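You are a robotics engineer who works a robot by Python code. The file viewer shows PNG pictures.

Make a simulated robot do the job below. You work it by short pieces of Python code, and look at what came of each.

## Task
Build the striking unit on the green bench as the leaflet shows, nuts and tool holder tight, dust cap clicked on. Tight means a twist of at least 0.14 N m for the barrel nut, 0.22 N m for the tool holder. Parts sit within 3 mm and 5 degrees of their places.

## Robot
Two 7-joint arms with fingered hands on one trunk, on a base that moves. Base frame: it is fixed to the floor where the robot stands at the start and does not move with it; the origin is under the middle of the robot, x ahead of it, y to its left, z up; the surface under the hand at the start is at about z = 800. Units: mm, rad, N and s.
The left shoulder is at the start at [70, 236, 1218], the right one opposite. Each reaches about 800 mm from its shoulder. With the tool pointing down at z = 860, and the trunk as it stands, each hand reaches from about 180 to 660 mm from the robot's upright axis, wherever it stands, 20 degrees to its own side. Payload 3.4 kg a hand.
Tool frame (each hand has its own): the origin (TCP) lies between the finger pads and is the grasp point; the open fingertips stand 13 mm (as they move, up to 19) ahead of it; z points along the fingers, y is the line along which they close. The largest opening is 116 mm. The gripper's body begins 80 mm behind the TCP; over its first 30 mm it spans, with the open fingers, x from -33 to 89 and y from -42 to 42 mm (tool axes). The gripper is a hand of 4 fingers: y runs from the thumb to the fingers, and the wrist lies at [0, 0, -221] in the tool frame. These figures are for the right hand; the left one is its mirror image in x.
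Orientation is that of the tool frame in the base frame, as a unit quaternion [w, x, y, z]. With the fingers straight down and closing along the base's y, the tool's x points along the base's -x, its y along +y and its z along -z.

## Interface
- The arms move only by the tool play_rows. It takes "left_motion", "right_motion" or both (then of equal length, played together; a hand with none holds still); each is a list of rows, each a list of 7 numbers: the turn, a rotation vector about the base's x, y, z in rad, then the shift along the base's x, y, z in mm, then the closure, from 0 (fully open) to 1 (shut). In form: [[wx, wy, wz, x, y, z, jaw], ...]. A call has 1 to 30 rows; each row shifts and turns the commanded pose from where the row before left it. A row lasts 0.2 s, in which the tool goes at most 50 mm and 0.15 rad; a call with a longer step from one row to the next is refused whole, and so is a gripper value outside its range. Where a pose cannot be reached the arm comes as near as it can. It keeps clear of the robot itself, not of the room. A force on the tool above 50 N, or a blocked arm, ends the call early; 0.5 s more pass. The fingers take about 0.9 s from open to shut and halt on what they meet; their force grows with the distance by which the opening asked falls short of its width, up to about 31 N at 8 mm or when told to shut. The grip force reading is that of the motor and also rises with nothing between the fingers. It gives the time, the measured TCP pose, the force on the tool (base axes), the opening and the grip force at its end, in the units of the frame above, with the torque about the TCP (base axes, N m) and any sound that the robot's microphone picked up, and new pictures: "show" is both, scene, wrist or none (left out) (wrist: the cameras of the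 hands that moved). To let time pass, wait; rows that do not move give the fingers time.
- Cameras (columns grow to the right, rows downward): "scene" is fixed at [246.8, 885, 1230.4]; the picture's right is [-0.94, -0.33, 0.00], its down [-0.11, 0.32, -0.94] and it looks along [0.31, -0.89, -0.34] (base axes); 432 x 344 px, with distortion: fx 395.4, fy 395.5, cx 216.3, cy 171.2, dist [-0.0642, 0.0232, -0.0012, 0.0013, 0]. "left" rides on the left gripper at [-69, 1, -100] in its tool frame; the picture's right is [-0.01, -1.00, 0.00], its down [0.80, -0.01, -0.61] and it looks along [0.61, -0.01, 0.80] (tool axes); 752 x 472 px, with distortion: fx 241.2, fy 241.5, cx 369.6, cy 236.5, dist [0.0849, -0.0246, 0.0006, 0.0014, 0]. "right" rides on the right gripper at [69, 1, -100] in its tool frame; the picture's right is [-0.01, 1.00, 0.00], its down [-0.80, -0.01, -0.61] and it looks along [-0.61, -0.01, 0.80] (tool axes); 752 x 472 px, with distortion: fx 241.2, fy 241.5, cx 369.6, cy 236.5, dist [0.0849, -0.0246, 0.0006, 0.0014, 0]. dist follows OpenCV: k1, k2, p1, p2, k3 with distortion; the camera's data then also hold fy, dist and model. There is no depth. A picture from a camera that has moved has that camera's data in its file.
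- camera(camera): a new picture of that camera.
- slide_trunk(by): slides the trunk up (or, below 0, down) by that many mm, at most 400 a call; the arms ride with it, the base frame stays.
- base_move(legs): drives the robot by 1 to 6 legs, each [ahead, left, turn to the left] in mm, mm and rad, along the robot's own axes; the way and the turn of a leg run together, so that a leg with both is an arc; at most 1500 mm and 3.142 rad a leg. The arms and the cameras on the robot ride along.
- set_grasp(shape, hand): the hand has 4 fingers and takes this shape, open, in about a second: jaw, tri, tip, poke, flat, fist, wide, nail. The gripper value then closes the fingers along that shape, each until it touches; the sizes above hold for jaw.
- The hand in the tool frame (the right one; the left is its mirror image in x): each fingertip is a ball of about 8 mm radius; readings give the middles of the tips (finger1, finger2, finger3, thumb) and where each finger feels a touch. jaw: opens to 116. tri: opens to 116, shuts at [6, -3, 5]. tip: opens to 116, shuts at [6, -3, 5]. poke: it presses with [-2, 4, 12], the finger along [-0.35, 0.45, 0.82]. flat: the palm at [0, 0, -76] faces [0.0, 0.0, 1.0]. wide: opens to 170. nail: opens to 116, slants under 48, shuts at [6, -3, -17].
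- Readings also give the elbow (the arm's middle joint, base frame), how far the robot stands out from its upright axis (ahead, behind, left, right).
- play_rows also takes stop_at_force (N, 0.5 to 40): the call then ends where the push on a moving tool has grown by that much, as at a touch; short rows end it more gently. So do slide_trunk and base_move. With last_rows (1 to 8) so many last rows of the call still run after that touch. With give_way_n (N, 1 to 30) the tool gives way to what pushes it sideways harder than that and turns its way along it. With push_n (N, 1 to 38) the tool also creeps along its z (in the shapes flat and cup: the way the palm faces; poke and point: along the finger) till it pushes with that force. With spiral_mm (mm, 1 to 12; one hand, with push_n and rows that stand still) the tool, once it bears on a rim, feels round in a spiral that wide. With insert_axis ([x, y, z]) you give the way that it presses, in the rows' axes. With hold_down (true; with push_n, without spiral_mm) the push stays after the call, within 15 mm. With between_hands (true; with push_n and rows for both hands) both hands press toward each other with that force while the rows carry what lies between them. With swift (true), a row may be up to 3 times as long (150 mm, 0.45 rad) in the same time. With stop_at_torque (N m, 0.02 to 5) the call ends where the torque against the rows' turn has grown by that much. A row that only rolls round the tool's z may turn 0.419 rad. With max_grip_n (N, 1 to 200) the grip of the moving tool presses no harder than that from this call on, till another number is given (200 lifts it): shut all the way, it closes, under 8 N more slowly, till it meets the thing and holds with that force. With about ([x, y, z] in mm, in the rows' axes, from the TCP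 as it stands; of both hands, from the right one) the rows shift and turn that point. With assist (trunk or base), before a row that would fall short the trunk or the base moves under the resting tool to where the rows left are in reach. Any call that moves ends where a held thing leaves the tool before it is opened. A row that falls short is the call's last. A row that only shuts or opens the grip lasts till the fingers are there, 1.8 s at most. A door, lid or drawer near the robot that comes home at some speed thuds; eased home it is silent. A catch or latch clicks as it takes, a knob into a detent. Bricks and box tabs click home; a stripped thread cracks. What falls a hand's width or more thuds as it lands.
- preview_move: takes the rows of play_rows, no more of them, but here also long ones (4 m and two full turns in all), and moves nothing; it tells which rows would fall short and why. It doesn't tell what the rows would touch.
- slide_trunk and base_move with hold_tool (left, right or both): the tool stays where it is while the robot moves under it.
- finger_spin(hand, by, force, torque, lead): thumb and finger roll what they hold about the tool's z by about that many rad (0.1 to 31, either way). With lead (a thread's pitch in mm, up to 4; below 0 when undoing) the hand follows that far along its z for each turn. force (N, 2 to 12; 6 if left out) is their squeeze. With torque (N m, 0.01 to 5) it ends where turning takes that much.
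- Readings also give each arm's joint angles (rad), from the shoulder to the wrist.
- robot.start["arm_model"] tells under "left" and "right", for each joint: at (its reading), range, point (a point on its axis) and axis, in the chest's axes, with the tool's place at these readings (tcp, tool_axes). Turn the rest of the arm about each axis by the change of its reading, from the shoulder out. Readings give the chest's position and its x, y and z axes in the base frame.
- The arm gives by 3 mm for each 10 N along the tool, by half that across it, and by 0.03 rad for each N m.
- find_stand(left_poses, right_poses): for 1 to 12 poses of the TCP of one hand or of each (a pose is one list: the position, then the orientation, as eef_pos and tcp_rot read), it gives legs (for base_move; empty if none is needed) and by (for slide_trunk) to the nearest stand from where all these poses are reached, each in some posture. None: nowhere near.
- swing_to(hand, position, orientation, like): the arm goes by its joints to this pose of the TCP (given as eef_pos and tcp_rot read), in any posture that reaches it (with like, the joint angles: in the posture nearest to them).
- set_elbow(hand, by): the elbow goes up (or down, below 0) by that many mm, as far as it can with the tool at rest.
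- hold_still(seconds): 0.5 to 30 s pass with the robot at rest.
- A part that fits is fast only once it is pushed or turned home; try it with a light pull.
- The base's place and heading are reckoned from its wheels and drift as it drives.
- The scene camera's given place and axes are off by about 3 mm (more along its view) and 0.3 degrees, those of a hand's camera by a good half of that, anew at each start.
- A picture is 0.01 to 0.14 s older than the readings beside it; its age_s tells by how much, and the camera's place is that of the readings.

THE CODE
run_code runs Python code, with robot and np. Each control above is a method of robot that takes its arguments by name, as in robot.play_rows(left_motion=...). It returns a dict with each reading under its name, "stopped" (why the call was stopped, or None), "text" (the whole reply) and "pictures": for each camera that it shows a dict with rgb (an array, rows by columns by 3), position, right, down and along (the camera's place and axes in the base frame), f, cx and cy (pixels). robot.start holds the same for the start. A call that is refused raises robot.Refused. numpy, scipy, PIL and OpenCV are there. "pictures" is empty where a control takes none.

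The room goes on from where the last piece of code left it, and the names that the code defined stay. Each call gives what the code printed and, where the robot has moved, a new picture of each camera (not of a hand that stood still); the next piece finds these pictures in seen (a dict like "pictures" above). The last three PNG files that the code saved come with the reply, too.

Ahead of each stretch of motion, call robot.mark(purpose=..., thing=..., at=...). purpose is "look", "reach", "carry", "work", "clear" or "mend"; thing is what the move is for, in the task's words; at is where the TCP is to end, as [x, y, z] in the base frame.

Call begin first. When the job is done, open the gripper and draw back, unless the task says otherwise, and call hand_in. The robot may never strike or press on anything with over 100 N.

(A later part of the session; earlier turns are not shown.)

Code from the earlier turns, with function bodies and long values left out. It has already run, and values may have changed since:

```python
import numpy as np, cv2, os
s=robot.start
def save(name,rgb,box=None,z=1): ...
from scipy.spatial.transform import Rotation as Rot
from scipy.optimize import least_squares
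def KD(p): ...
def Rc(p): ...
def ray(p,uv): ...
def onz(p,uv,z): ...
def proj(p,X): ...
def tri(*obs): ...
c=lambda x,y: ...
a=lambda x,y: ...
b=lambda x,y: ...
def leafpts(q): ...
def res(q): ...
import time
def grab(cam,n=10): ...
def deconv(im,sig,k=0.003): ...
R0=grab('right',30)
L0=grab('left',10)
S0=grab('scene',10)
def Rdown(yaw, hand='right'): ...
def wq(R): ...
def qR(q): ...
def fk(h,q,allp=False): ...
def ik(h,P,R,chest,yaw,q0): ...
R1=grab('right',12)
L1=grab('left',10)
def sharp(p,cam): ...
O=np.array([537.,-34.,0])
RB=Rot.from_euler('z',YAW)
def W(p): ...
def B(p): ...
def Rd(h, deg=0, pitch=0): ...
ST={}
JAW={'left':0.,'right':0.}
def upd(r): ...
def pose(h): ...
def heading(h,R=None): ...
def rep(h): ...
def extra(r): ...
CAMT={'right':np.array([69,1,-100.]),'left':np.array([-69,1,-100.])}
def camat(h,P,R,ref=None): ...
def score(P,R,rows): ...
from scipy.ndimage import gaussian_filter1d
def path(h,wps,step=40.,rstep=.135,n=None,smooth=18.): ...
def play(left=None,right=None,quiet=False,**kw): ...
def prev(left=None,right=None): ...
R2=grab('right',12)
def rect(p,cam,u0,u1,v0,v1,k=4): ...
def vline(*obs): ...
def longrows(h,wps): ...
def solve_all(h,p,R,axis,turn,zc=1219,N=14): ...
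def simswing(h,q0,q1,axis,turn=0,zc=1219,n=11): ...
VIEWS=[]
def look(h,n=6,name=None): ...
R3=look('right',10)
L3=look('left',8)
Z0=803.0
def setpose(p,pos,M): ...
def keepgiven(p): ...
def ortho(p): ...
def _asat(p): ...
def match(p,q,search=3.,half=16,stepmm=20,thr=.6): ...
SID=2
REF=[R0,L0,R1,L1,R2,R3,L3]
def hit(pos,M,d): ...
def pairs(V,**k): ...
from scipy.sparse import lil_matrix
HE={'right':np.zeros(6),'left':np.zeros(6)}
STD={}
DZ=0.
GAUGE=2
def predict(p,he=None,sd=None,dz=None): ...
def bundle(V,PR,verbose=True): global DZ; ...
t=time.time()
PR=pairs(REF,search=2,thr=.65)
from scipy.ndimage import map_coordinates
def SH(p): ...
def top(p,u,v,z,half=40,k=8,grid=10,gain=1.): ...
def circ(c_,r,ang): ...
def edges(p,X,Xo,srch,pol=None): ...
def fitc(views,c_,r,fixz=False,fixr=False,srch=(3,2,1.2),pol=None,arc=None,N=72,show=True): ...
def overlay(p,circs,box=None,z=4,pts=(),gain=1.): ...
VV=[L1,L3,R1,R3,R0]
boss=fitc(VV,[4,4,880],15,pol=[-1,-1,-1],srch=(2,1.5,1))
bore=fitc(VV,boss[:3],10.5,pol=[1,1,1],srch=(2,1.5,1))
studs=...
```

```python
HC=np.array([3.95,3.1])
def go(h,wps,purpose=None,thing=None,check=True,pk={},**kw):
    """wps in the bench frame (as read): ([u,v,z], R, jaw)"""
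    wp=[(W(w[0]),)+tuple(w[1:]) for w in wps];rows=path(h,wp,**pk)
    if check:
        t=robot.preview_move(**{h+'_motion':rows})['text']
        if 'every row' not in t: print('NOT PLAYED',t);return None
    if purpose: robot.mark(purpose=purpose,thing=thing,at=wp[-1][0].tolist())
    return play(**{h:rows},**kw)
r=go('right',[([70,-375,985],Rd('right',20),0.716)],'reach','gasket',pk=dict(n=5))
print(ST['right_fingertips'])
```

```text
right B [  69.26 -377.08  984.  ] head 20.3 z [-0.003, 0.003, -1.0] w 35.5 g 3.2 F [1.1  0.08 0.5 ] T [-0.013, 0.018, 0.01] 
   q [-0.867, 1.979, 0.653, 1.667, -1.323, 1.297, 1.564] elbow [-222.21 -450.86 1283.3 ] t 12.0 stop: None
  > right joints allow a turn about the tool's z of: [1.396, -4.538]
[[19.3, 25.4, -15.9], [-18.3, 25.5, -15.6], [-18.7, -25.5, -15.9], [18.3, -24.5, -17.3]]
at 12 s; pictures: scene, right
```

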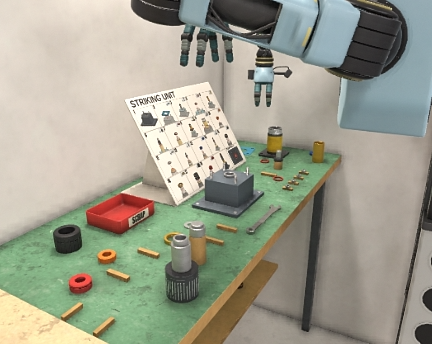

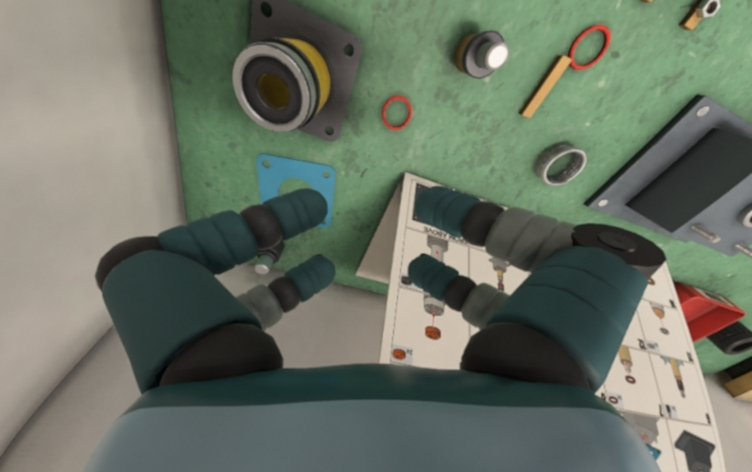

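```python
def reg(p,refs=None,add=False,search=5.,verbose=True):
    p['sid']=SID;keepgiven(p);setpose(p,*predict(p));pr=(np.array(p['position']),Rc(p));refs=refs or REF
    for sr in (search,1.5):
        ortho(p);sc=sorted([(float((p['om']&q['om']).sum())/(q['position'][2]-Z0),i) for i,q in enumerate(refs) if q is not p])[::-1][:5]
        Ms=[(refs[i],match(p,refs[i],search=sr,stepmm=14,half=14,thr=.55)) for _,i in sc];Ms=[(hit(q['position'],Rc(q),m[1]),m[0],m[2]) for q,m in Ms if m is not None]
        if not Ms: print('no match');break
        T=np.concatenate([m[0] for m in Ms]);D=np.concatenate([m[1] for m in Ms]);sg=np.concatenate([m[2] for m in Ms])
        f=lambda x:np.r_[((hit(pr[0]+x[:3],Rot.from_rotvec(x[3:]/1000).as_matrix()@pr[1],D)-T)/sg[:,None]).ravel(),x[:3]/(.4*sr),x[3:]/(.8*sr)]
        rr=least_squares(f,np.zeros(6),loss='soft_l1');x=rr.x;setpose(p,pr[0]+x[:3],Rot.from_rotvec(x[3:]/1000).as_matrix()@pr[1])
    else:
        if verbose: print(p['name'],'reg n',len(T),'corr',RB.inv().apply(x[:3]),RB.inv().apply(x[3:]),'med',np.median(np.abs(rr.fun)).round(2))
    if add: REF.append(p)
    return p
R4=reg(look('right',8,'R4'),add=True)
save('a.png',np.clip(SH(R4)*1.7,0,255),(230,160,520,330),5)
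S4=grab('scene',6);save('b.png',deconv(S4['rgb'],.5),(230,40,310,120),12)
AX=(-402,30.5);q0=ST['right_joint angles']
for tgt,hd in (([110,-385,960],10),([70,-360,985],20),([30,-330,1000],20)):
    o=solve_all('right',tgt,Rd('right',hd),AX,0,N=10);print(tgt,o[0]);simswing('right',q0,o[0][1],AX,n=6)
```

```text
R4 reg n 738 corr [ 1.49  2.43 -0.28] [-0.3   0.11 -0.63] med 0.18
[110, -385, 960] (0.39, [1.16, 1.09, -1.12, 1.4, -1.77, 1.62, 1.66], [-190.0, -436.0, 1172.0])
0.0 tcp [  64. -374.  987.] z [ 0.  0. -1.] elbow [-223. -449. 1283.] wrist [  63. -375. 1209.]
0.2 tcp [  33. -473. 1002.] z [ 0.04 -0.04 -1.  ] elbow [-276. -469. 1271.] wrist [  25. -464. 1223.]
0.4 tcp [   6. -508.  978.] z [ 0.04  0.01 -1.  ] elbow [-303. -478. 1231.] wrist [  -2. -511. 1199.]
0.6 tcp [  14. -487.  943.] z [ 0.02  0.09 -1.  ] elbow [-292. -475. 1186.] wrist [  10. -508. 1163.]
0.8 tcp [  55. -436.  931.] z [-0.01  0.11 -0.99] elbow [-248. -460. 1161.] wrist [  57. -460. 1151.]
1.0 tcp [ 111. -384.  960.] z [ 0. -0. -1.] elbow [-190. -436. 1172.] wrist [ 110. -384. 1181.]
[70, -360, 985] (0.35, [1.17, 1.22, -1.12, 1.67, -1.7, 1.65, 1.63], [-219.0, -454.0, 1185.0])
0.0 tcp [  64. -374.  987.] z [ 0.  0. -1.] elbow [-223. -449. 1283.] wrist [  63. -375. 1209.]
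0.2 tcp [  31. -453. 1005.] z [ 0.02 -0.04 -1.  ] elbow [-273. -468. 1277.] wrist [  26. -444. 1226.]
0.4 tcp [   5. -477.  991.] z [ 0.02  0.   -1.  ] elbow [-302. -477. 1245.] wrist [   1. -478. 1213.]
0.6 tcp [   6. -455.  969.] z [ 0.01  0.07 -1.  ] elbow [-299. -478. 1206.] wrist [   5. -471. 1190.]
0.8 tcp [  34. -407.  963.] z [-0.01  0.09 -1.  ] elbow [-266. -469. 1181.] wrist [  35. -426. 1184.]
1.0 tcp [  72. -357.  986.] z [ 0.01 -0.   -1.  ] elbow [-218. -453. 1185.] wrist [  70. -357. 1208.]
[30, -330, 1000] (0.34, [1.17, 1.32, -1.12, 1.9, -1.64, 1.66, 1.77], [-243.0, -464.0, 1196.0])
0.0 tcp [  64. -374.  987.] z [ 0.  0. -1.] elbow [-223. -449. 1283.] wrist [  63. -375. 1209.]
0.2 tcp [  28. -436. 1005.] z [ 0.01 -0.04 -1.  ] elbow [-271. -466. 1282.] wrist [  26. -427. 1227.]
0.4 tcp [  -1. -450.  998.] z [-0. -0. -1.] elbow [-302. -476. 1256.] wrist [  -0. -450. 1220.]
0.6 tcp [  -6. -425.  983.] z [-0.01  0.06 -1.  ] elbow [-305. -479. 1221.] wrist [  -3. -437. 1205.]
0.8 tcp [   9. -377.  981.] z [-0.02  0.07 -1.  ] elbow [-281. -474. 1196.] wrist [  13. -393. 1202.]
1.0 tcp [  30. -328.  999.] z [ 0.  0. -1.] elbow [-242. -464. 1195.] wrist [  30. -329. 1220.]
at 12 s; pictures: a.png, b.png
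```

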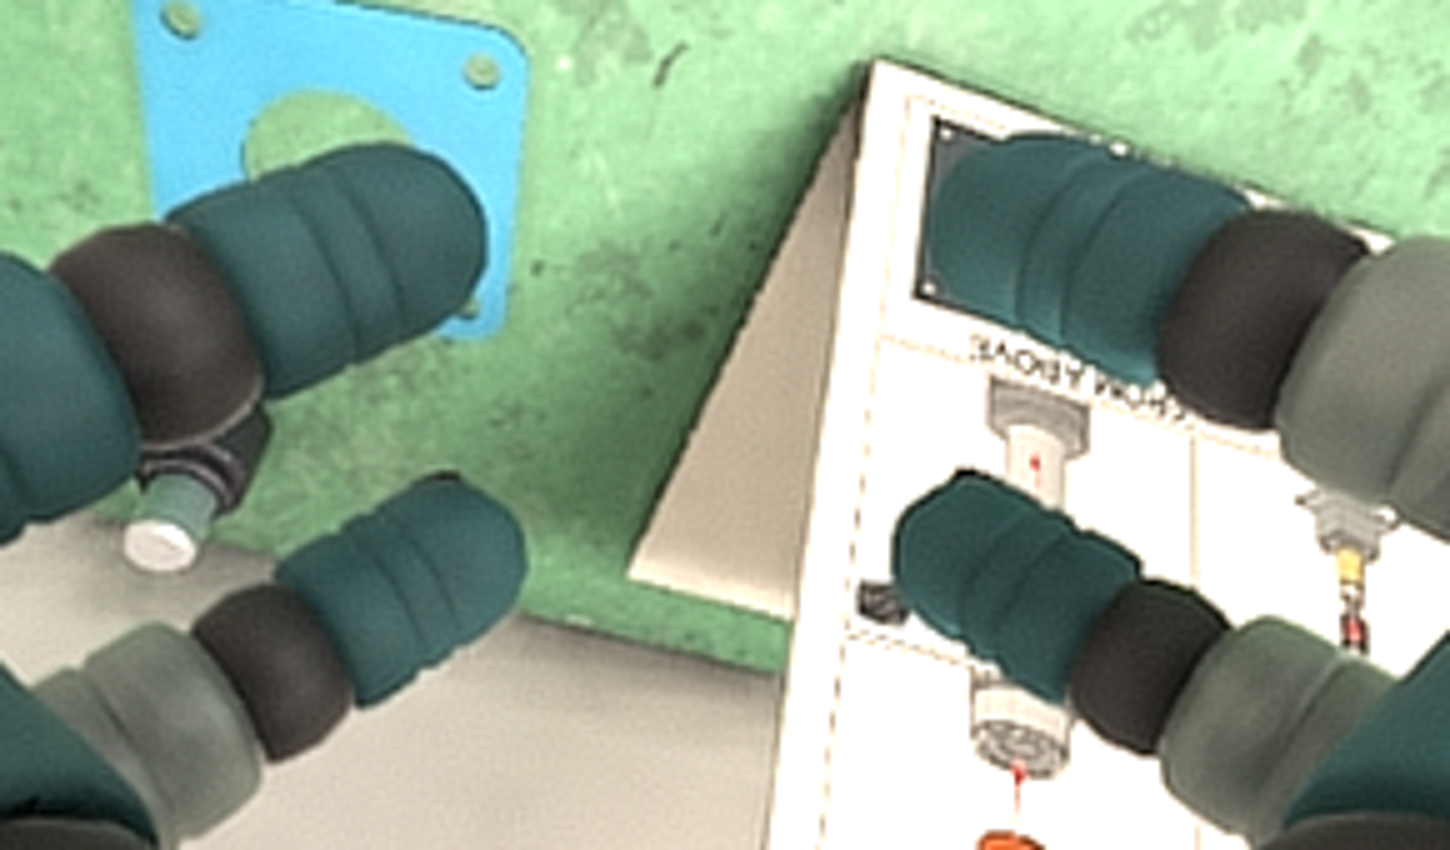

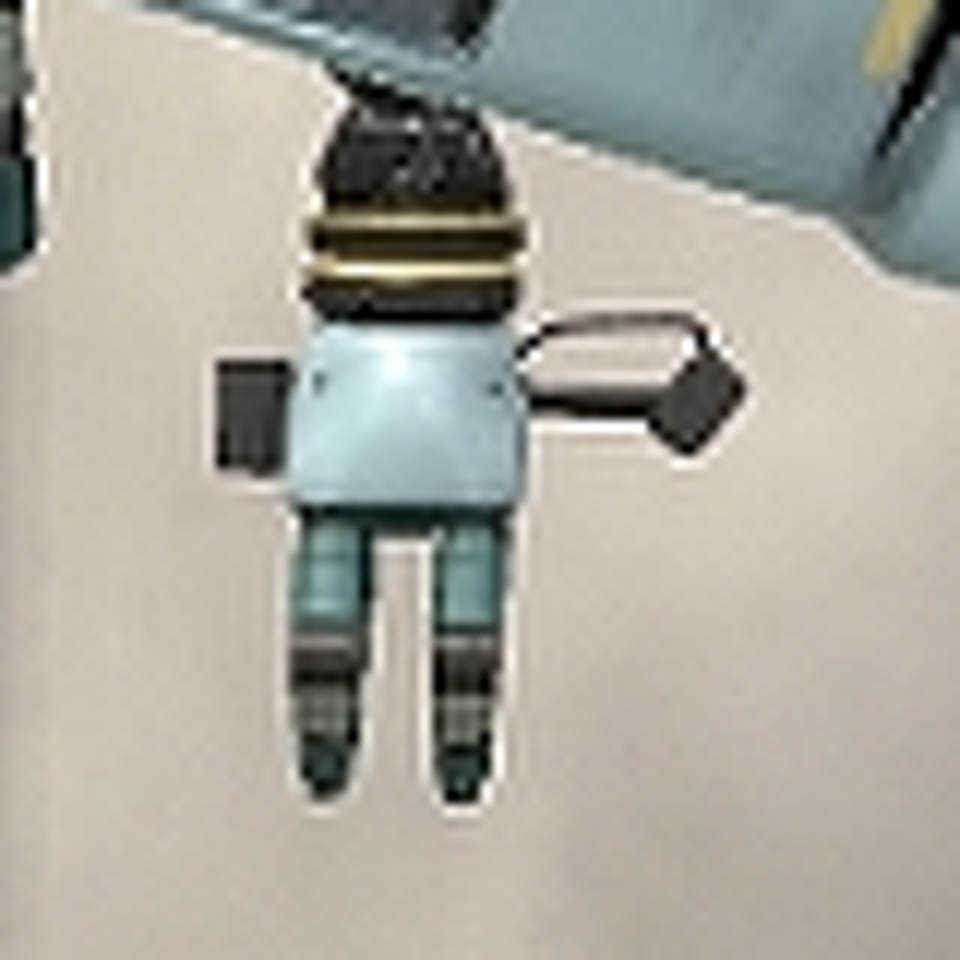

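```python
def side(p,u,v,z0,z1,half=30,k=8,gain=1.):
    """picture on the upright plane through the axis (u,v), facing the camera"""
    d=np.array([u,v])-B(p['position'])[:2];d/=np.linalg.norm(d);t=np.array([d[1],-d[0]])
    ss,zz=np.meshgrid(np.arange(-half,half,1/k)+.5/k,np.arange(z1,z0,-1/k)-.5/k)
    uv=proj(p,W(np.stack([u+ss*t[0],v+ss*t[1],zz],-1).reshape(-1,3))).reshape(ss.shape+(2,)).astype(np.float32)
    im=np.ascontiguousarray(np.clip(gain*cv2.remap(SH(p),uv[...,0],uv[...,1],cv2.INTER_CUBIC),0,255).astype(np.uint8))
    for g in np.arange(np.ceil(z0/10)*10,z1,10):
        y=int((z1-g)*k);cv2.putText(im,'%d'%g,(2,y+4),0,.4,(255,255,0),1)
        for s_ in np.arange(-(half//10)*10,half,10): cv2.drawMarker(im,(int((s_+half)*k),y),(255,255,0),0,5,1)
    return im
print(B(tri((R0,c(1360,438)),(L1,(40+700/3.6-.4,556/3.6-.4)),(L3,(254,160)))[0]))
pt=fitc([L1,L3,R0],[-75,293,885],10,pol=[-1,-1,-1],srch=(2,1.5,1))
save('a.png',np.hstack([side(p,pt[0],pt[1],790,900,30,8) for p in (S0,R0,L3)]))
save('b.png',np.hstack([top(p,pt[0],pt[1],pt[2],30,8) for p in (L1,R0,L3)]))
```

```text
[-75.55 297.68 877.44]
c [-75.26 295.36 883.36] dia 23.03 n 213 med 0.27
at 12 s; pictures: a.png, b.png
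```

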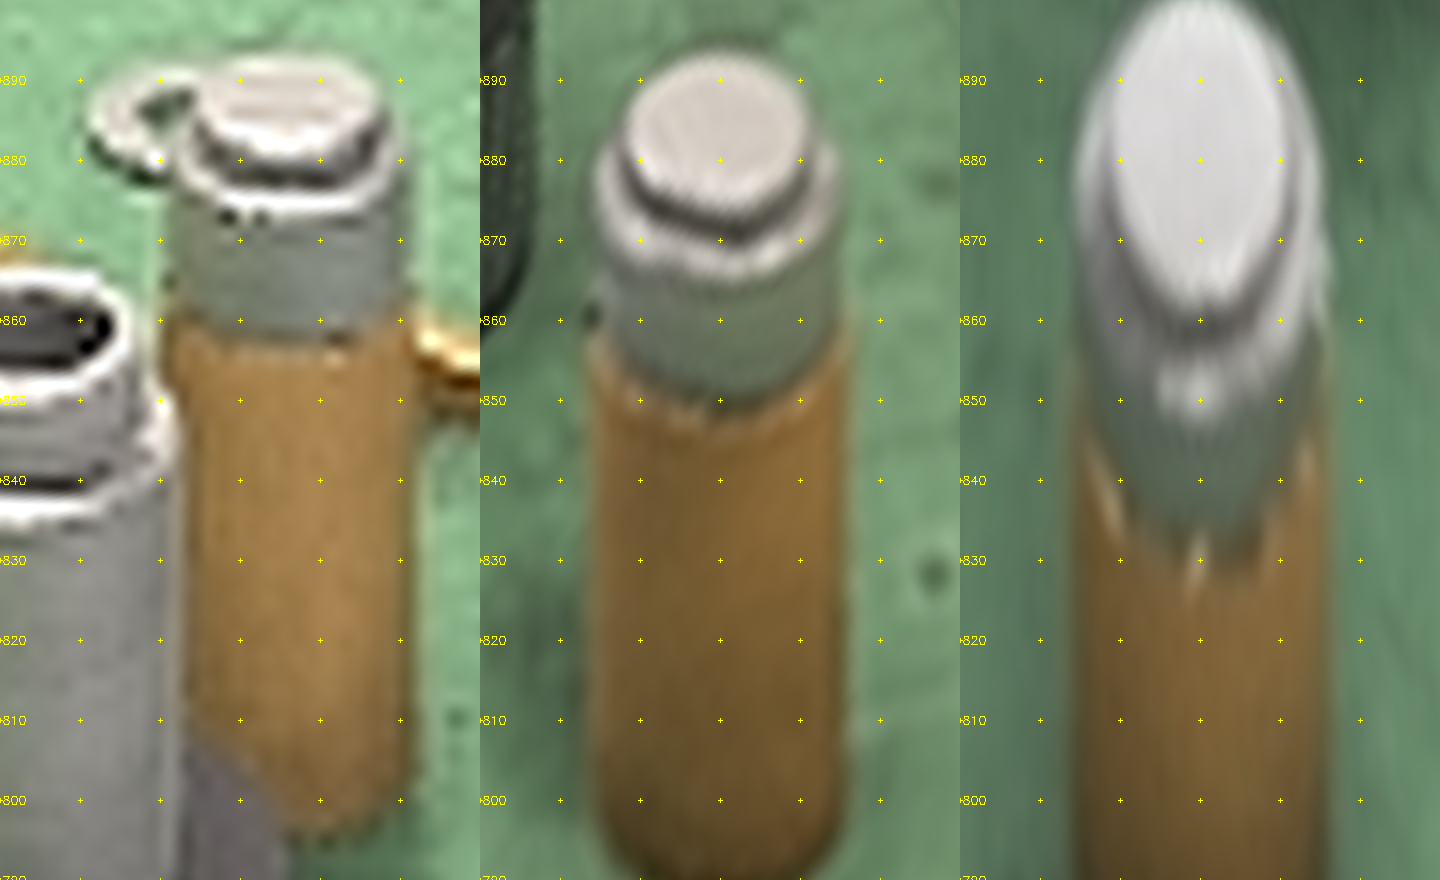

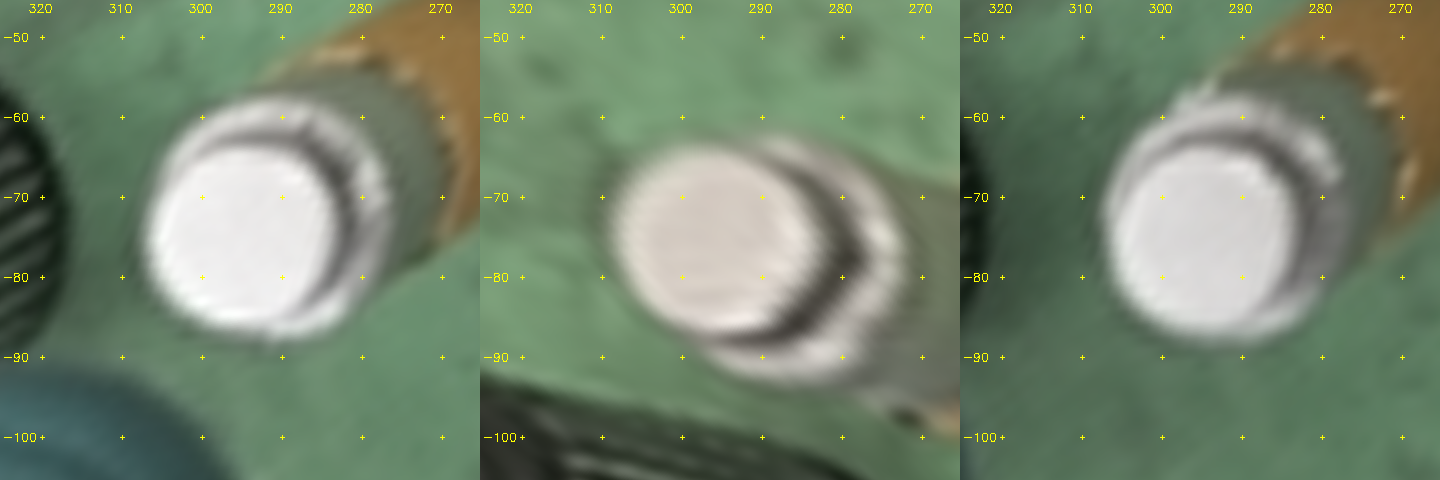

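```python
r=go('left',[([-50,255,1030],Rd('left',-100),0.3),([-76,294,945],Rd('left',-60),0.55)],'reach','piston')
if r:
    L5=reg(look('left',6,'L5'),add=True)
    print(ST['left_fingertips'])
```

```text
left B [-74.7  294.05 944.6 ] head -60.0 z [-0.005, -0.002, -1.0] w 51.4 g 0.2 F [ 0.47 -0.43  1.1 ] T [-0.015, 0.028, 0.01] 
   q [1.545, 1.428, -1.754, 2.416, -1.73, 1.433, 1.524] elbow [-264.08  532.93 1213.6 ] t 16.5 stop: None
  > left joints allow a turn about the tool's z of: [4.538, -1.396]
L5 reg n 280 corr [-0.07  2.83 -0.07] [-2.4  -2.18  4.8 ] med 0.22
[[-18.8, 32.5, 4.7], [19.8, 34.7, 5.6], [18.9, -34.2, 4.8], [-18.4, -34.0, 5.1]]
at 17 s; pictures: scene, right, left
```

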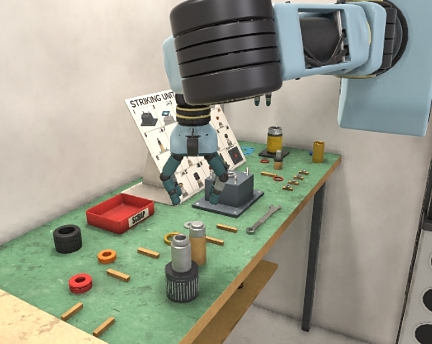

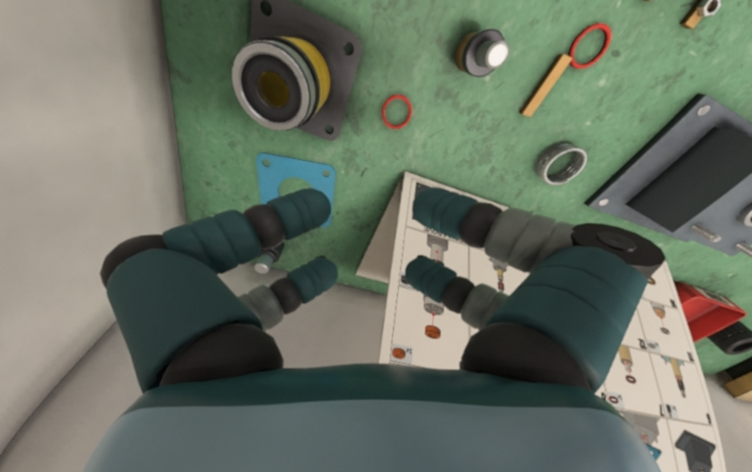

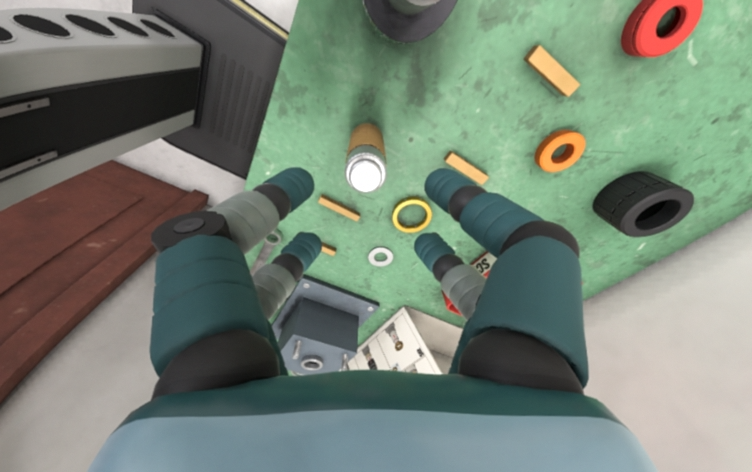

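```python
PRC={}
def rebundle(verbose=True,maxp=90):
    PR=[]
    for i in range(len(REF)):
        for j in range(i+1,len(REF)):
            k=(REF[i]['name'],REF[j]['name'])
            if k not in PRC:
                m=match(REF[i],REF[j],search=2,thr=.65,stepmm=18)
                if m is not None and len(m[0])>maxp:
                    ix=np.random.default_rng(0).choice(len(m[0]),maxp,replace=False);m=tuple(a_[ix] for a_ in m)
                PRC[k]=m
            if PRC[k] is not None: PR.append((i,j,PRC[k]))
    bundle(REF,PR,verbose)
    for p in REF: ortho(p)
t=time.time();rebundle();print(time.time()-t)
def mount(h):
    V=[p for p in VIEWS if p['hand']==h and 'gpos' in p]
    t_=np.array([p['R'].inv().apply(p['gpos']-p['tcp']) for p in V]);Rm=Rot.from_matrix([p['R'].as_matrix().T@p['gM'] for p in V]).mean()
    t_=(t_.sum(0)+3*CAMT[h])/(len(t_)+3)
    return t_+Rm.apply(HE[h][:3]),Rm*Rot.from_rotvec(HE[h][3:]/1000)
MT={h:mount(h) for h in('left','right')};print({h:MT[h][0] for h in MT})
def ttcp(p):
    t_,Rm=MT[p['hand']];R=Rot.from_matrix(Rc(p))*Rm.inv();return B(np.array(p['position'])-R.apply(t_)),RB.inv()*R
def tipsim(p,box=(230,140,520,300),z=5,gain=1.6,r=8):
    P,R=ttcp(p);im=overlay(p,[],box,z,gain=gain)
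    for t_ in p['tips']:
        C=W(P+R.apply(t_));d=C-p['position'];L=np.linalg.norm(d);d/=L;e1=np.cross(d,[0,0,1.]);e1/=np.linalg.norm(e1);e2=np.cross(d,e1);an=np.linspace(0,6.28,40)[:,None]
        for q in (proj(p,C+r*L/np.sqrt(L*L-r*r)*(np.cos(an)*e1+np.sin(an)*e2))-box[:2]+.5)*z-.5: cv2.circle(im,(int(q[0]),int(q[1])),1,(255,0,255),-1)
    return im
for p in (L5,R4): P,R=ttcp(p);print(P,B(p['tcp']),R.apply([0,0,1]).round(4).tolist())
save('a.png',tipsim(L5));save('b.png',tipsim(R4))
pt=fitc([L5,L1,L3,R0],[-75,295,883.5],11.5,pol=[-1,-1,-1],srch=(3,1.5,1));pt5=fitc([L5],pt[:3],11.5,fixz=True,pol=[-1,-1,-1],srch=(3,1.5,1))
```

```text
it 2 rms 0.4056249005622688 HE {'right': array([ 0.58,  2.73,  0.18, -0.15, -0.4 ,  0.7 ]), 'left': array([ 0.26, -0.54, -0.22, -7.27,  3.05,  0.05])} DZ 1.3377404883106219 STD {0: array([-1.21, -3.35, -3.64]), 1: array([-0.98, -0.06,  0.31])}
sigma HE,dz [1.58 1.3  1.3  0.92 1.53 1.54 1.48 1.59 1.42 1.4  1.82 2.02 1.61]
R0 [-0.11  0.31  0.36  0.65 -0.6   0.51]
L0 [ 0.11 -0.33  0.43  0.47 -0.56 -0.2 ]
R1 [ 0.24 -0.3   0.1  -0.21 -0.27 -0.01]
L1 [-0.04  0.91 -0.11 -0.08 -0.81 -0.52]
R2 [-0.2  -0.61 -0.24 -0.54  0.27 -0.03]
R3 [-0.65 -0.36 -0.24 -0.04  0.22 -0.08]
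L3 [ 0.02 -0.5  -0.28 -0.65  1.36  0.55]
R4 [ 0.93  1.1   0.05 -0.01  0.47 -0.78]
L5 [ 0.08  0.1  -0.07 -1.43 -0.73  0.54]
code20:11: RuntimeWarning: overflow encountered in cast
  uv=proj(p,X).astype(np.float32);uv[~ok]=-10;uv=uv.reshape(_uu.shape+(2,))
17.6515371799469
{'left': array([ -69.56,    0.82, -100.68]), 'right': array([  66.77,    1.26, -101.71])}
[-73.25 294.2  947.43] [-74.7  294.05 944.6 ] [-0.0031, -0.0033, -1.0]
[  69.46 -376.7   986.23] [  69.26 -377.08  984.  ] [-0.0025, 0.0041, -1.0]
box (230, 140, 520, 300) z 5
box (230, 140, 520, 300) z 5
c [-74.41 293.   883.77] dia 24.61 n 231 med 0.31
c [-73.36 292.56 883.77] dia 24.45 n 44 med 0.34
at 17 s; pictures: a.png, b.png
```

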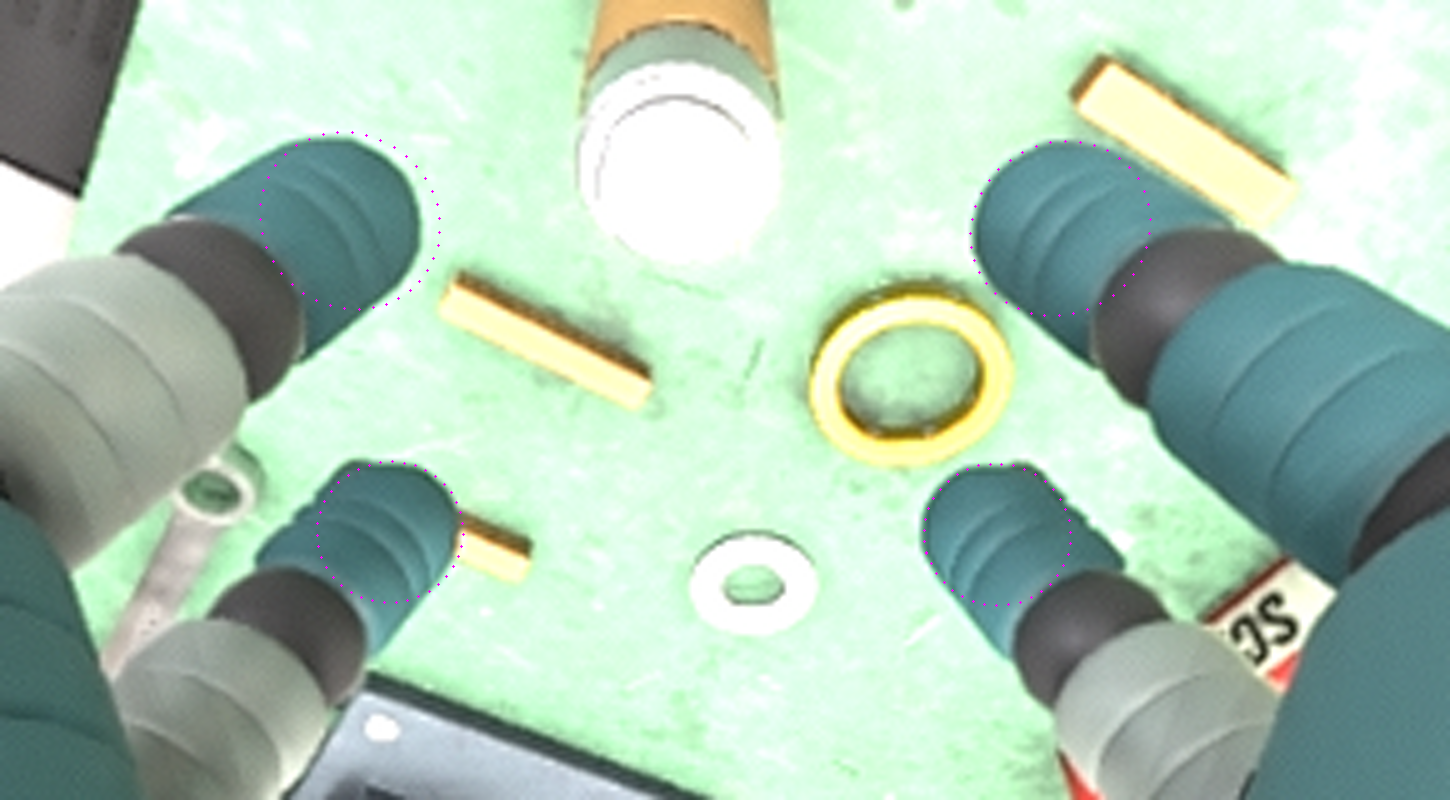

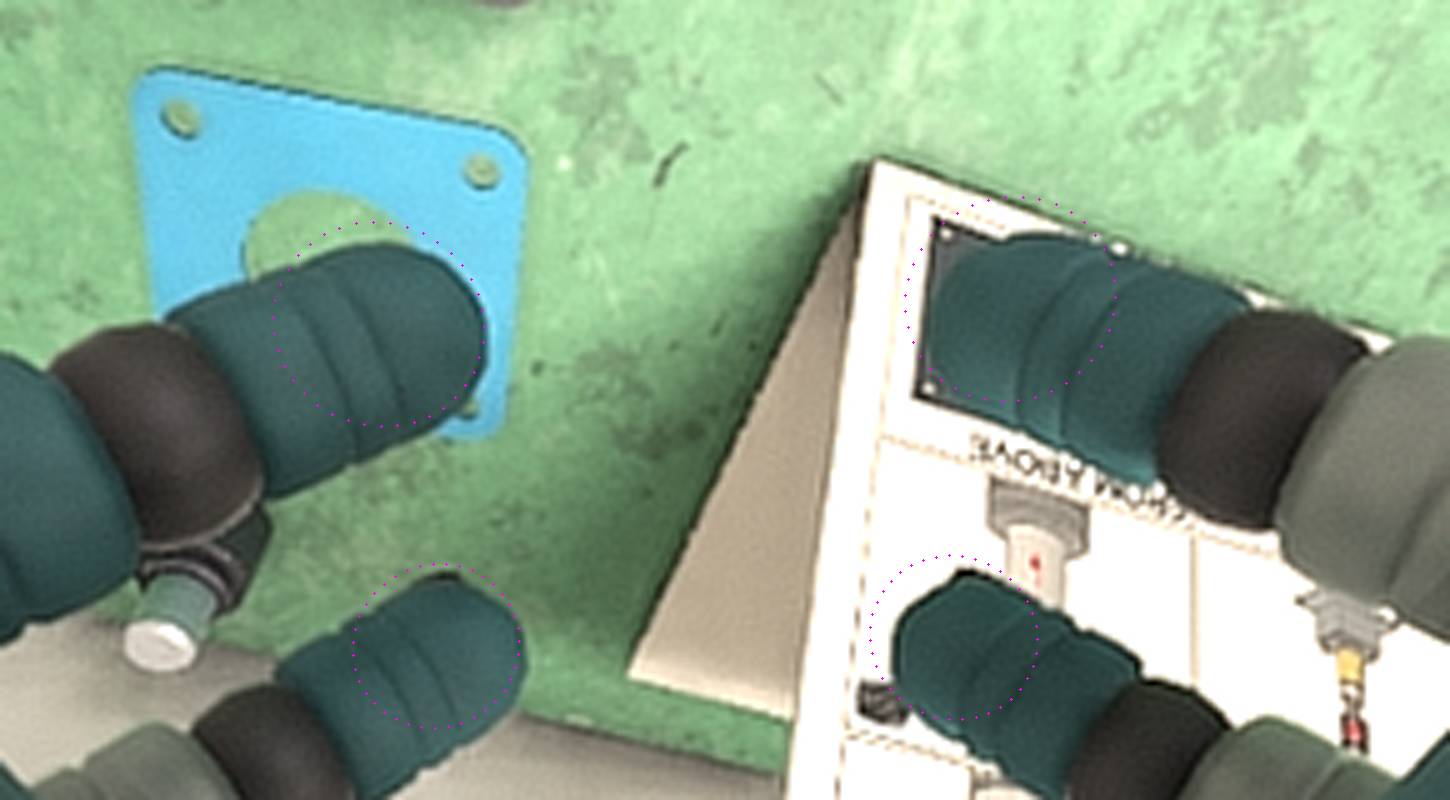

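```python
def toolcam(p,t_,Rm):
    q={k:p[k] for k in('f','fy','cx','cy','dist')};setpose(q,t_,Rm.as_matrix());return q
def sil(q,C,r,an):
    d=C-q['position'];L=np.linalg.norm(d);d=d/L;e1=np.array([0,-np.sign(C[1]),0.]);e1=e1-d*(e1@d);e1/=np.linalg.norm(e1);e2=np.cross(d,e1);e2*=np.sign(e2[2])
    return proj(q,C+r*L/np.sqrt(L*L-r*r)*(np.cos(an)[:,None]*e1+np.sin(an)[:,None]*e2))
def edge_uv(p,uv,n,srch):
    ss=np.arange(-srch-.5,srch+.51,.1);Q=uv[:,None]+ss[None,:,None]*n[:,None];im=SH(p)
    V_=np.stack([map_coordinates(im[...,k],[Q[...,1],Q[...,0]],order=1,mode='nearest') for k in range(3)],-1)
    G=gaussian_filter1d(V_,5,axis=1,order=1,mode='nearest').sum(2)*10
    i=G[:,5:-5].argmax(1)+5;g=G[np.arange(len(G)),i];return uv+ss[i][:,None]*n,(i>5)&(i<len(ss)-6)&(g>25)
def symtips(T):
    T=np.array(T);return np.c_[np.sign(T[:,0])*19,np.sign(T[:,1])*np.abs(T[:,1]).mean(),np.full(4,T[:,2].mean())]
def fitmount(h,V,arcs):
    t_,Rm=MT[h];x=np.r_[t_,7.8]
    for sr in (7,3,1.5):
        E=[]
        for p,arc in zip(V,arcs):
            q=toolcam(p,x[:3],Rm);an=np.radians(np.linspace(*arc,16))
            for C in symtips(p['tips']):
                uv=sil(q,C,x[3],an);n=sil(q,C,x[3]+.1,an)-uv;n/=np.linalg.norm(n,axis=1)[:,None];e,ok=edge_uv(p,uv,n,sr);E.append((p,C,an[ok],e[ok],n[ok]))
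        f=lambda y:np.concatenate([((sil(toolcam(p,y[:3],Rm),C,y[3],an)-e)*n).sum(1) for p,C,an,e,n in E if len(an)])
        rr=least_squares(f,x,loss='soft_l1',f_scale=.3);x=rr.x
    print(h,x,len(rr.fun),np.median(np.abs(rr.fun)));return x
for p,h in((R0,'right'),(R1,'right'),(R2,'right'),(L0,'left'),(L1,'left')): p['tips']=np.array(s[h+'_fingertips'])
xr=fitmount('right',[R3,R2],[(10,110)]*2);xr=fitmount('right',[R4],[(-50,50)]);xr=fitmount('right',[R3,R2,R4],[(10,110)]*2+[(-50,50)])
xl=fitmount('left',[L3,L0],[(10,110)]*2);xl=fitmount('left',[L5],[(-20,80)]);xl=fitmount('left',[L3,L0,L5],[(10,110)]*2+[(-20,80)])
```

```text
right [  68.48    0.18 -102.04    7.09] 128 0.20035666177667147
code29:6: RuntimeWarning: invalid value encountered in sqrt
  return proj(q,C+r*L/np.sqrt(L*L-r*r)*(np.cos(an)[:,None]*e1+np.sin(an)[:,None]*e2))
right [  70.57    0.22 -103.49    7.22] 55 0.42179860739896435
right [  68.65    0.17 -101.58    7.43] 182 0.28602102566151694
left [ -68.9     0.52 -100.28    7.08] 82 0.19560514445707178
left [ -70.12    0.52 -101.64    7.47] 63 0.2882735959863025
left [-69.17   0.45 -99.51   7.69] 147 0.39257997965530134
at 17 s; pictures: none, as the robot has not moved
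```

```python
MT['right']=(np.array([68.7,0.2,-101.6]),MT['right'][1]);MT['left']=(np.array([-69.3,0.55,-100.5]),MT['left'][1])
def fitcyl(views,u,v,r,z0,z1,srch=(4,2,1.2),fixr=False,pol=None,show=True,tilt=False):
    """upright cylinder from its two outline edges in each view"""
    x=np.array([u,v,r,0,0],float);zs=np.linspace(z0,z1,14);zm=(z0+z1)/2;free=[0,1]+([] if fixr else[2])+([3,4] if tilt else[])
    def pts(p,x,sg,dr=0):
        C=np.c_[x[0]+x[3]*(zs-zm),x[1]+x[4]*(zs-zm)];d=B(p['position'])[:2]-C;L=np.linalg.norm(d,axis=1);an=np.arctan2(d[:,1],d[:,0])+sg*np.arccos(np.clip(x[2]/L,-1,1))
        return np.c_[C+(x[2]+dr)*np.c_[np.cos(an),np.sin(an)],zs]
    for sr in srch:
        E=[(p,sg)+edges(p,pts(p,x,sg),pts(p,x,sg,.5),sr,pol) for p in views for sg in(1,-1)];x0=x.copy()
        def f(y):
            z=x0.copy();z[free]=y
            return np.concatenate([((proj(p,W(pts(p,z,sg)))-e)*n).sum(1)[ok] for p,sg,e,n,ok in E]+[(y-x0[free])*.05])
        rr=least_squares(f,x[free],loss='cauchy',f_scale=.3);x[free]=rr.x
    if show: print('axis',x[:2],'dia %.2f'%(2*x[2]),'tilt deg',np.degrees(x[3:]),'n',len(rr.fun),'med %.2f'%np.median(np.abs(rr.fun)))
    return x
st=fitcyl([L5,L1,L3,R0],-74.5,294,16,812,850)
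hd=fitc([L5],[st[0],st[1],879],15,arc=(0,100),fixr=True,fixz=True,pol=[-1,-1,-1])
save('a.png',overlay(L5,[[st[0],st[1],879,15],[st[0],st[1],884,12],[st[0],st[1],863,16],[st[0],st[1],803,16]],gain=.9))
print(ttcp(L5)[0])
boss=fitc(VV,boss[:3],15,pol=[-1,-1,-1],srch=(2,1.5,1))
```

```text
axis [-74.72 290.52] dia 32.21 tilt deg [0. 0.] n 115 med 0.11
c [-74.63 290.99 879.  ] dia 30.00 n 63 med 0.42
box (319, 97, 410, 216) z 8.4
[-73.61 294.29 947.61]
c [  3.81   0.58 879.83] dia 30.36 n 360 med 0.19
at 17 s; pictures: a.png
```

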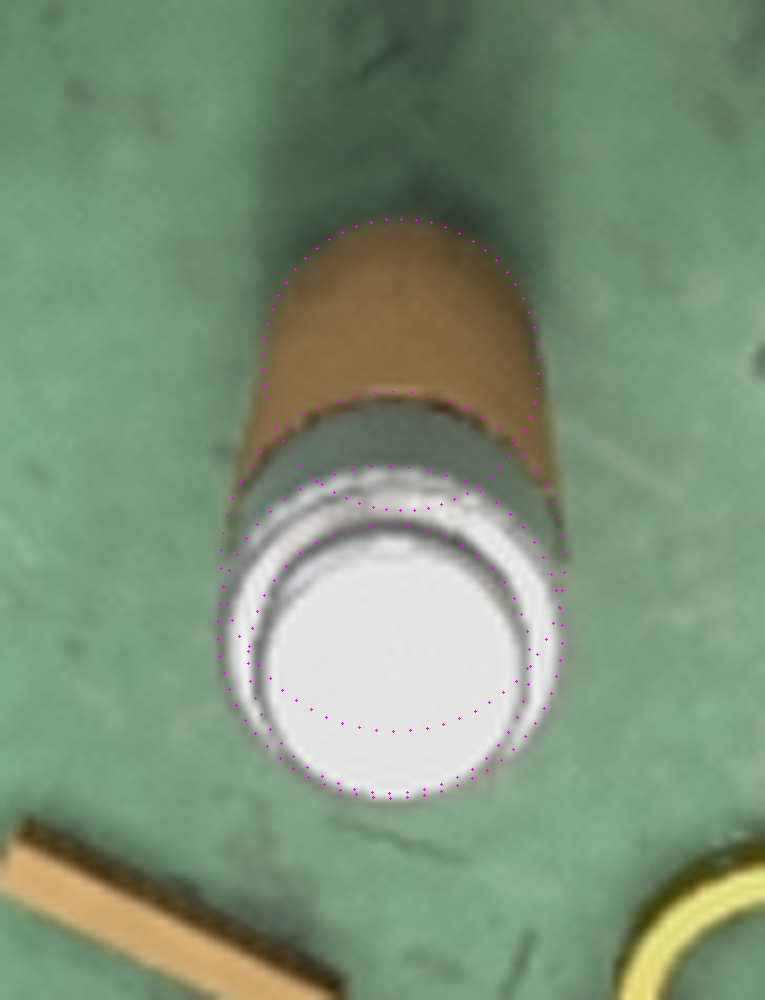

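```python
def rel(h,segs,jaw0=None):
    """segs: (shift in bench axes, turn rotvec in bench axes or None, jaw or None, rows); eased"""
    rows=[];j=JAW[h] if jaw0 is None else jaw0
    for d,w,j1,n in segs:
        j1=j if j1 is None else j1;w=np.zeros(3) if w is None else np.array(w,float);wt=np.ones(n)
        if n>=3: wt[0]=.6;wt[-1]=.4
        wt/=wt.sum();cs=np.cumsum(wt)
        for k in range(n): rows.append([*map(float,RB.apply(w)*wt[k]),*map(float,RB.apply(np.array(d,float))*wt[k]),float(np.clip(j+(j1-j)*cs[k],0,1))])
        j=j1
    return rows
def do(h,segs,purpose=None,thing=None,check=True,**kw):
    rows=rel(h,segs)
    if check:
        t=robot.preview_move(**{h+'_motion':rows})['text']
        if 'every row' not in t: print('NOT PLAYED',t);return None
    if purpose: robot.mark(purpose=purpose,thing=thing,at=(pose(h)[0]+np.array(rows)[:,3:6].sum(0)).tolist())
    return play(**{h:rows},**kw)
def level(R):
    z=R.apply([0,0,1]);return np.cross(z,[0,0,-1.])
jw=lambda w:1-w/116.
P,R=ttcp(L5);d=np.array([-74.7,290.7,877])-P;print(d)
r=do('left',[([d[0],d[1],-35],level(R),jw(40),3),([0,0,d[2]+35],None,jw(34),3)],'reach','piston')
r=do('left',[([0,0,0],None,1,1)],max_grip_n=14)
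print(ST['left_fingertips'])
L6=reg(look('left',4,'L6'));print(ttcp(L6)[0]);save('a.png',tipsim(L6,gain=1))
```

```text
[ -1.09  -3.59 -70.61]
left B [-77.59 291.26 874.4 ] head -59.9 z [0.005, 0.002, -1.0] w 34.1 g 0.0 F [-0.15  0.28  0.2 ] T [-0.01, -0.002, -0.01] 
   q [1.459, 1.344, -1.937, 2.335, -1.937, 1.251, 1.583] elbow [-243.53  526.73 1200.8 ] t 18.3 stop: None
  > left joints allow a turn about the tool's z of: [4.538, -1.396]
left B [-77.61 291.36 874.1 ] head -59.9 z [0.005, 0.002, -1.0] w 4.4 g 10.0 F [-0.86 -0.95 -0.3 ] T [-0.039, -0.006, -0.03] 
   q [1.459, 1.344, -1.937, 2.335, -1.939, 1.251, 1.583] elbow [-243.53  526.73 1200.8 ] t 20.2 stop: None
  > left_touch: [-, [14.7, 9.3, 3.9], [15.2, -7.1, 3.7], -]
  > left joints allow a turn about the tool's z of: [4.538, -1.396]
[[-18.6, 7.1, 3.8], [18.9, 12.8, 3.8], [18.9, -11.4, 3.5], [-19.2, -4.8, 2.7]]
L6 reg n 665 corr [ 1.12 -0.53 -1.04] [-0.21 -0.67 -0.59] med 0.58
[-75.53 291.22 875.99]
box (230, 140, 520, 300) z 5
at 20 s; pictures: scene, left, a.png
```

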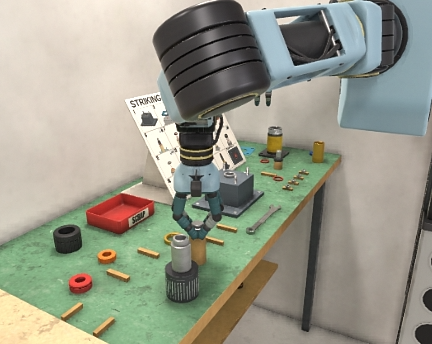

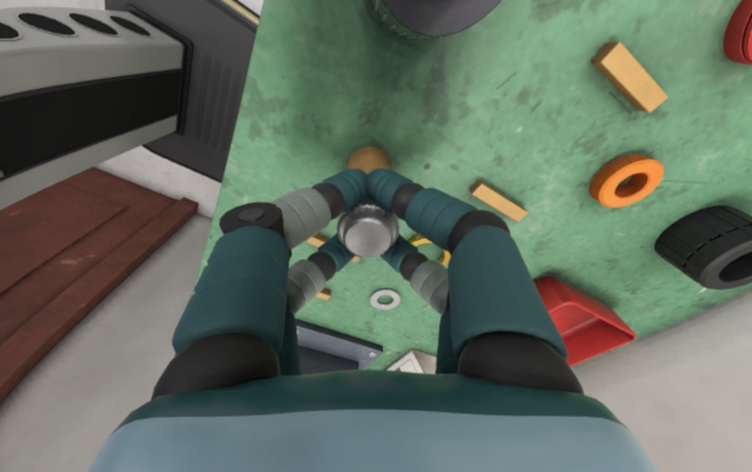

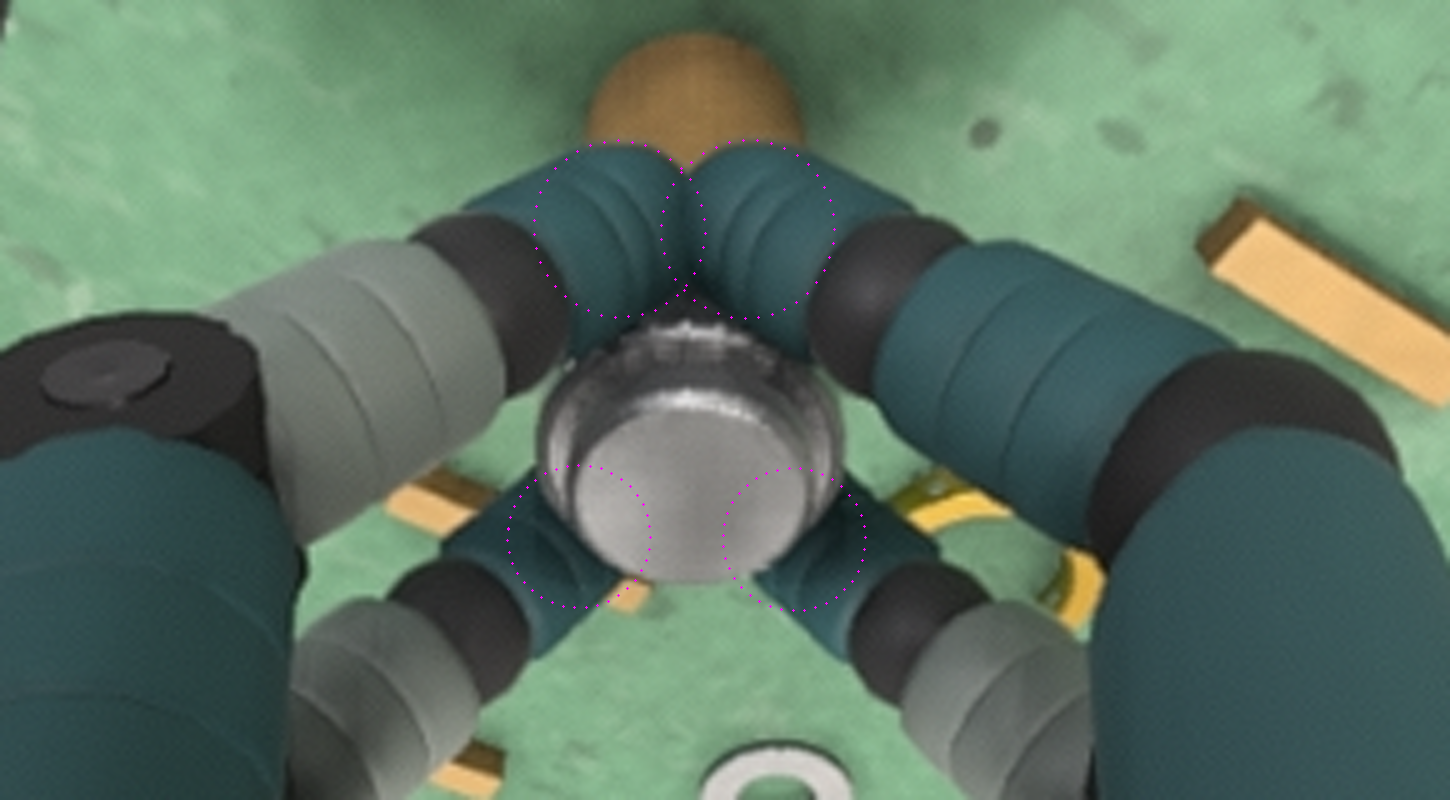

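```python
r=do('left',[([0.6,-1.0,0],None,1,1),([0,0,6],None,1,1),([0,0,14],None,1,2)],'carry','piston',max_grip_n=22)
print(ST['left_fingertips'])
L7=reg(look('left',4,'L7'));print(ttcp(L7)[0]);save('a.png',tipsim(L7,gain=1));save('b.png',deconv(grab('scene',5)['rgb'],.5),(160,190,240,280),11)
```

```text
left B [-77.25 291.01 893.4 ] head -59.9 z [0.005, 0.002, -1.0] w 3.6 g 21.9 F [ 0.61 -0.   -0.3 ] T [0.0, 0.0, 0.01] 
   q [1.491, 1.372, -1.899, 2.375, -1.89, 1.304, 1.574] elbow [-247.17  529.18 1207.3 ] t 21.7 stop: None
  > left_touch: [[-16.0, 3.3, 3.6], [13.8, 6.4, 2.6], [13.8, -7.0, 3.0], -]
  > left joints allow a turn about the tool's z of: [4.538, -1.396]
[[-17.9, 5.9, 4.6], [18.7, 6.9, 2.0], [19.4, -9.0, 2.8], [-19.4, -3.1, 1.7]]
L7 reg n 653 corr [-0.29 -1.43  0.49] [ 1.75  1.85 -0.34] med 0.54
[-76.94 290.32 896.41]
box (230, 140, 520, 300) z 5
at 22 s; pictures: scene, left, a.png, b.png
```

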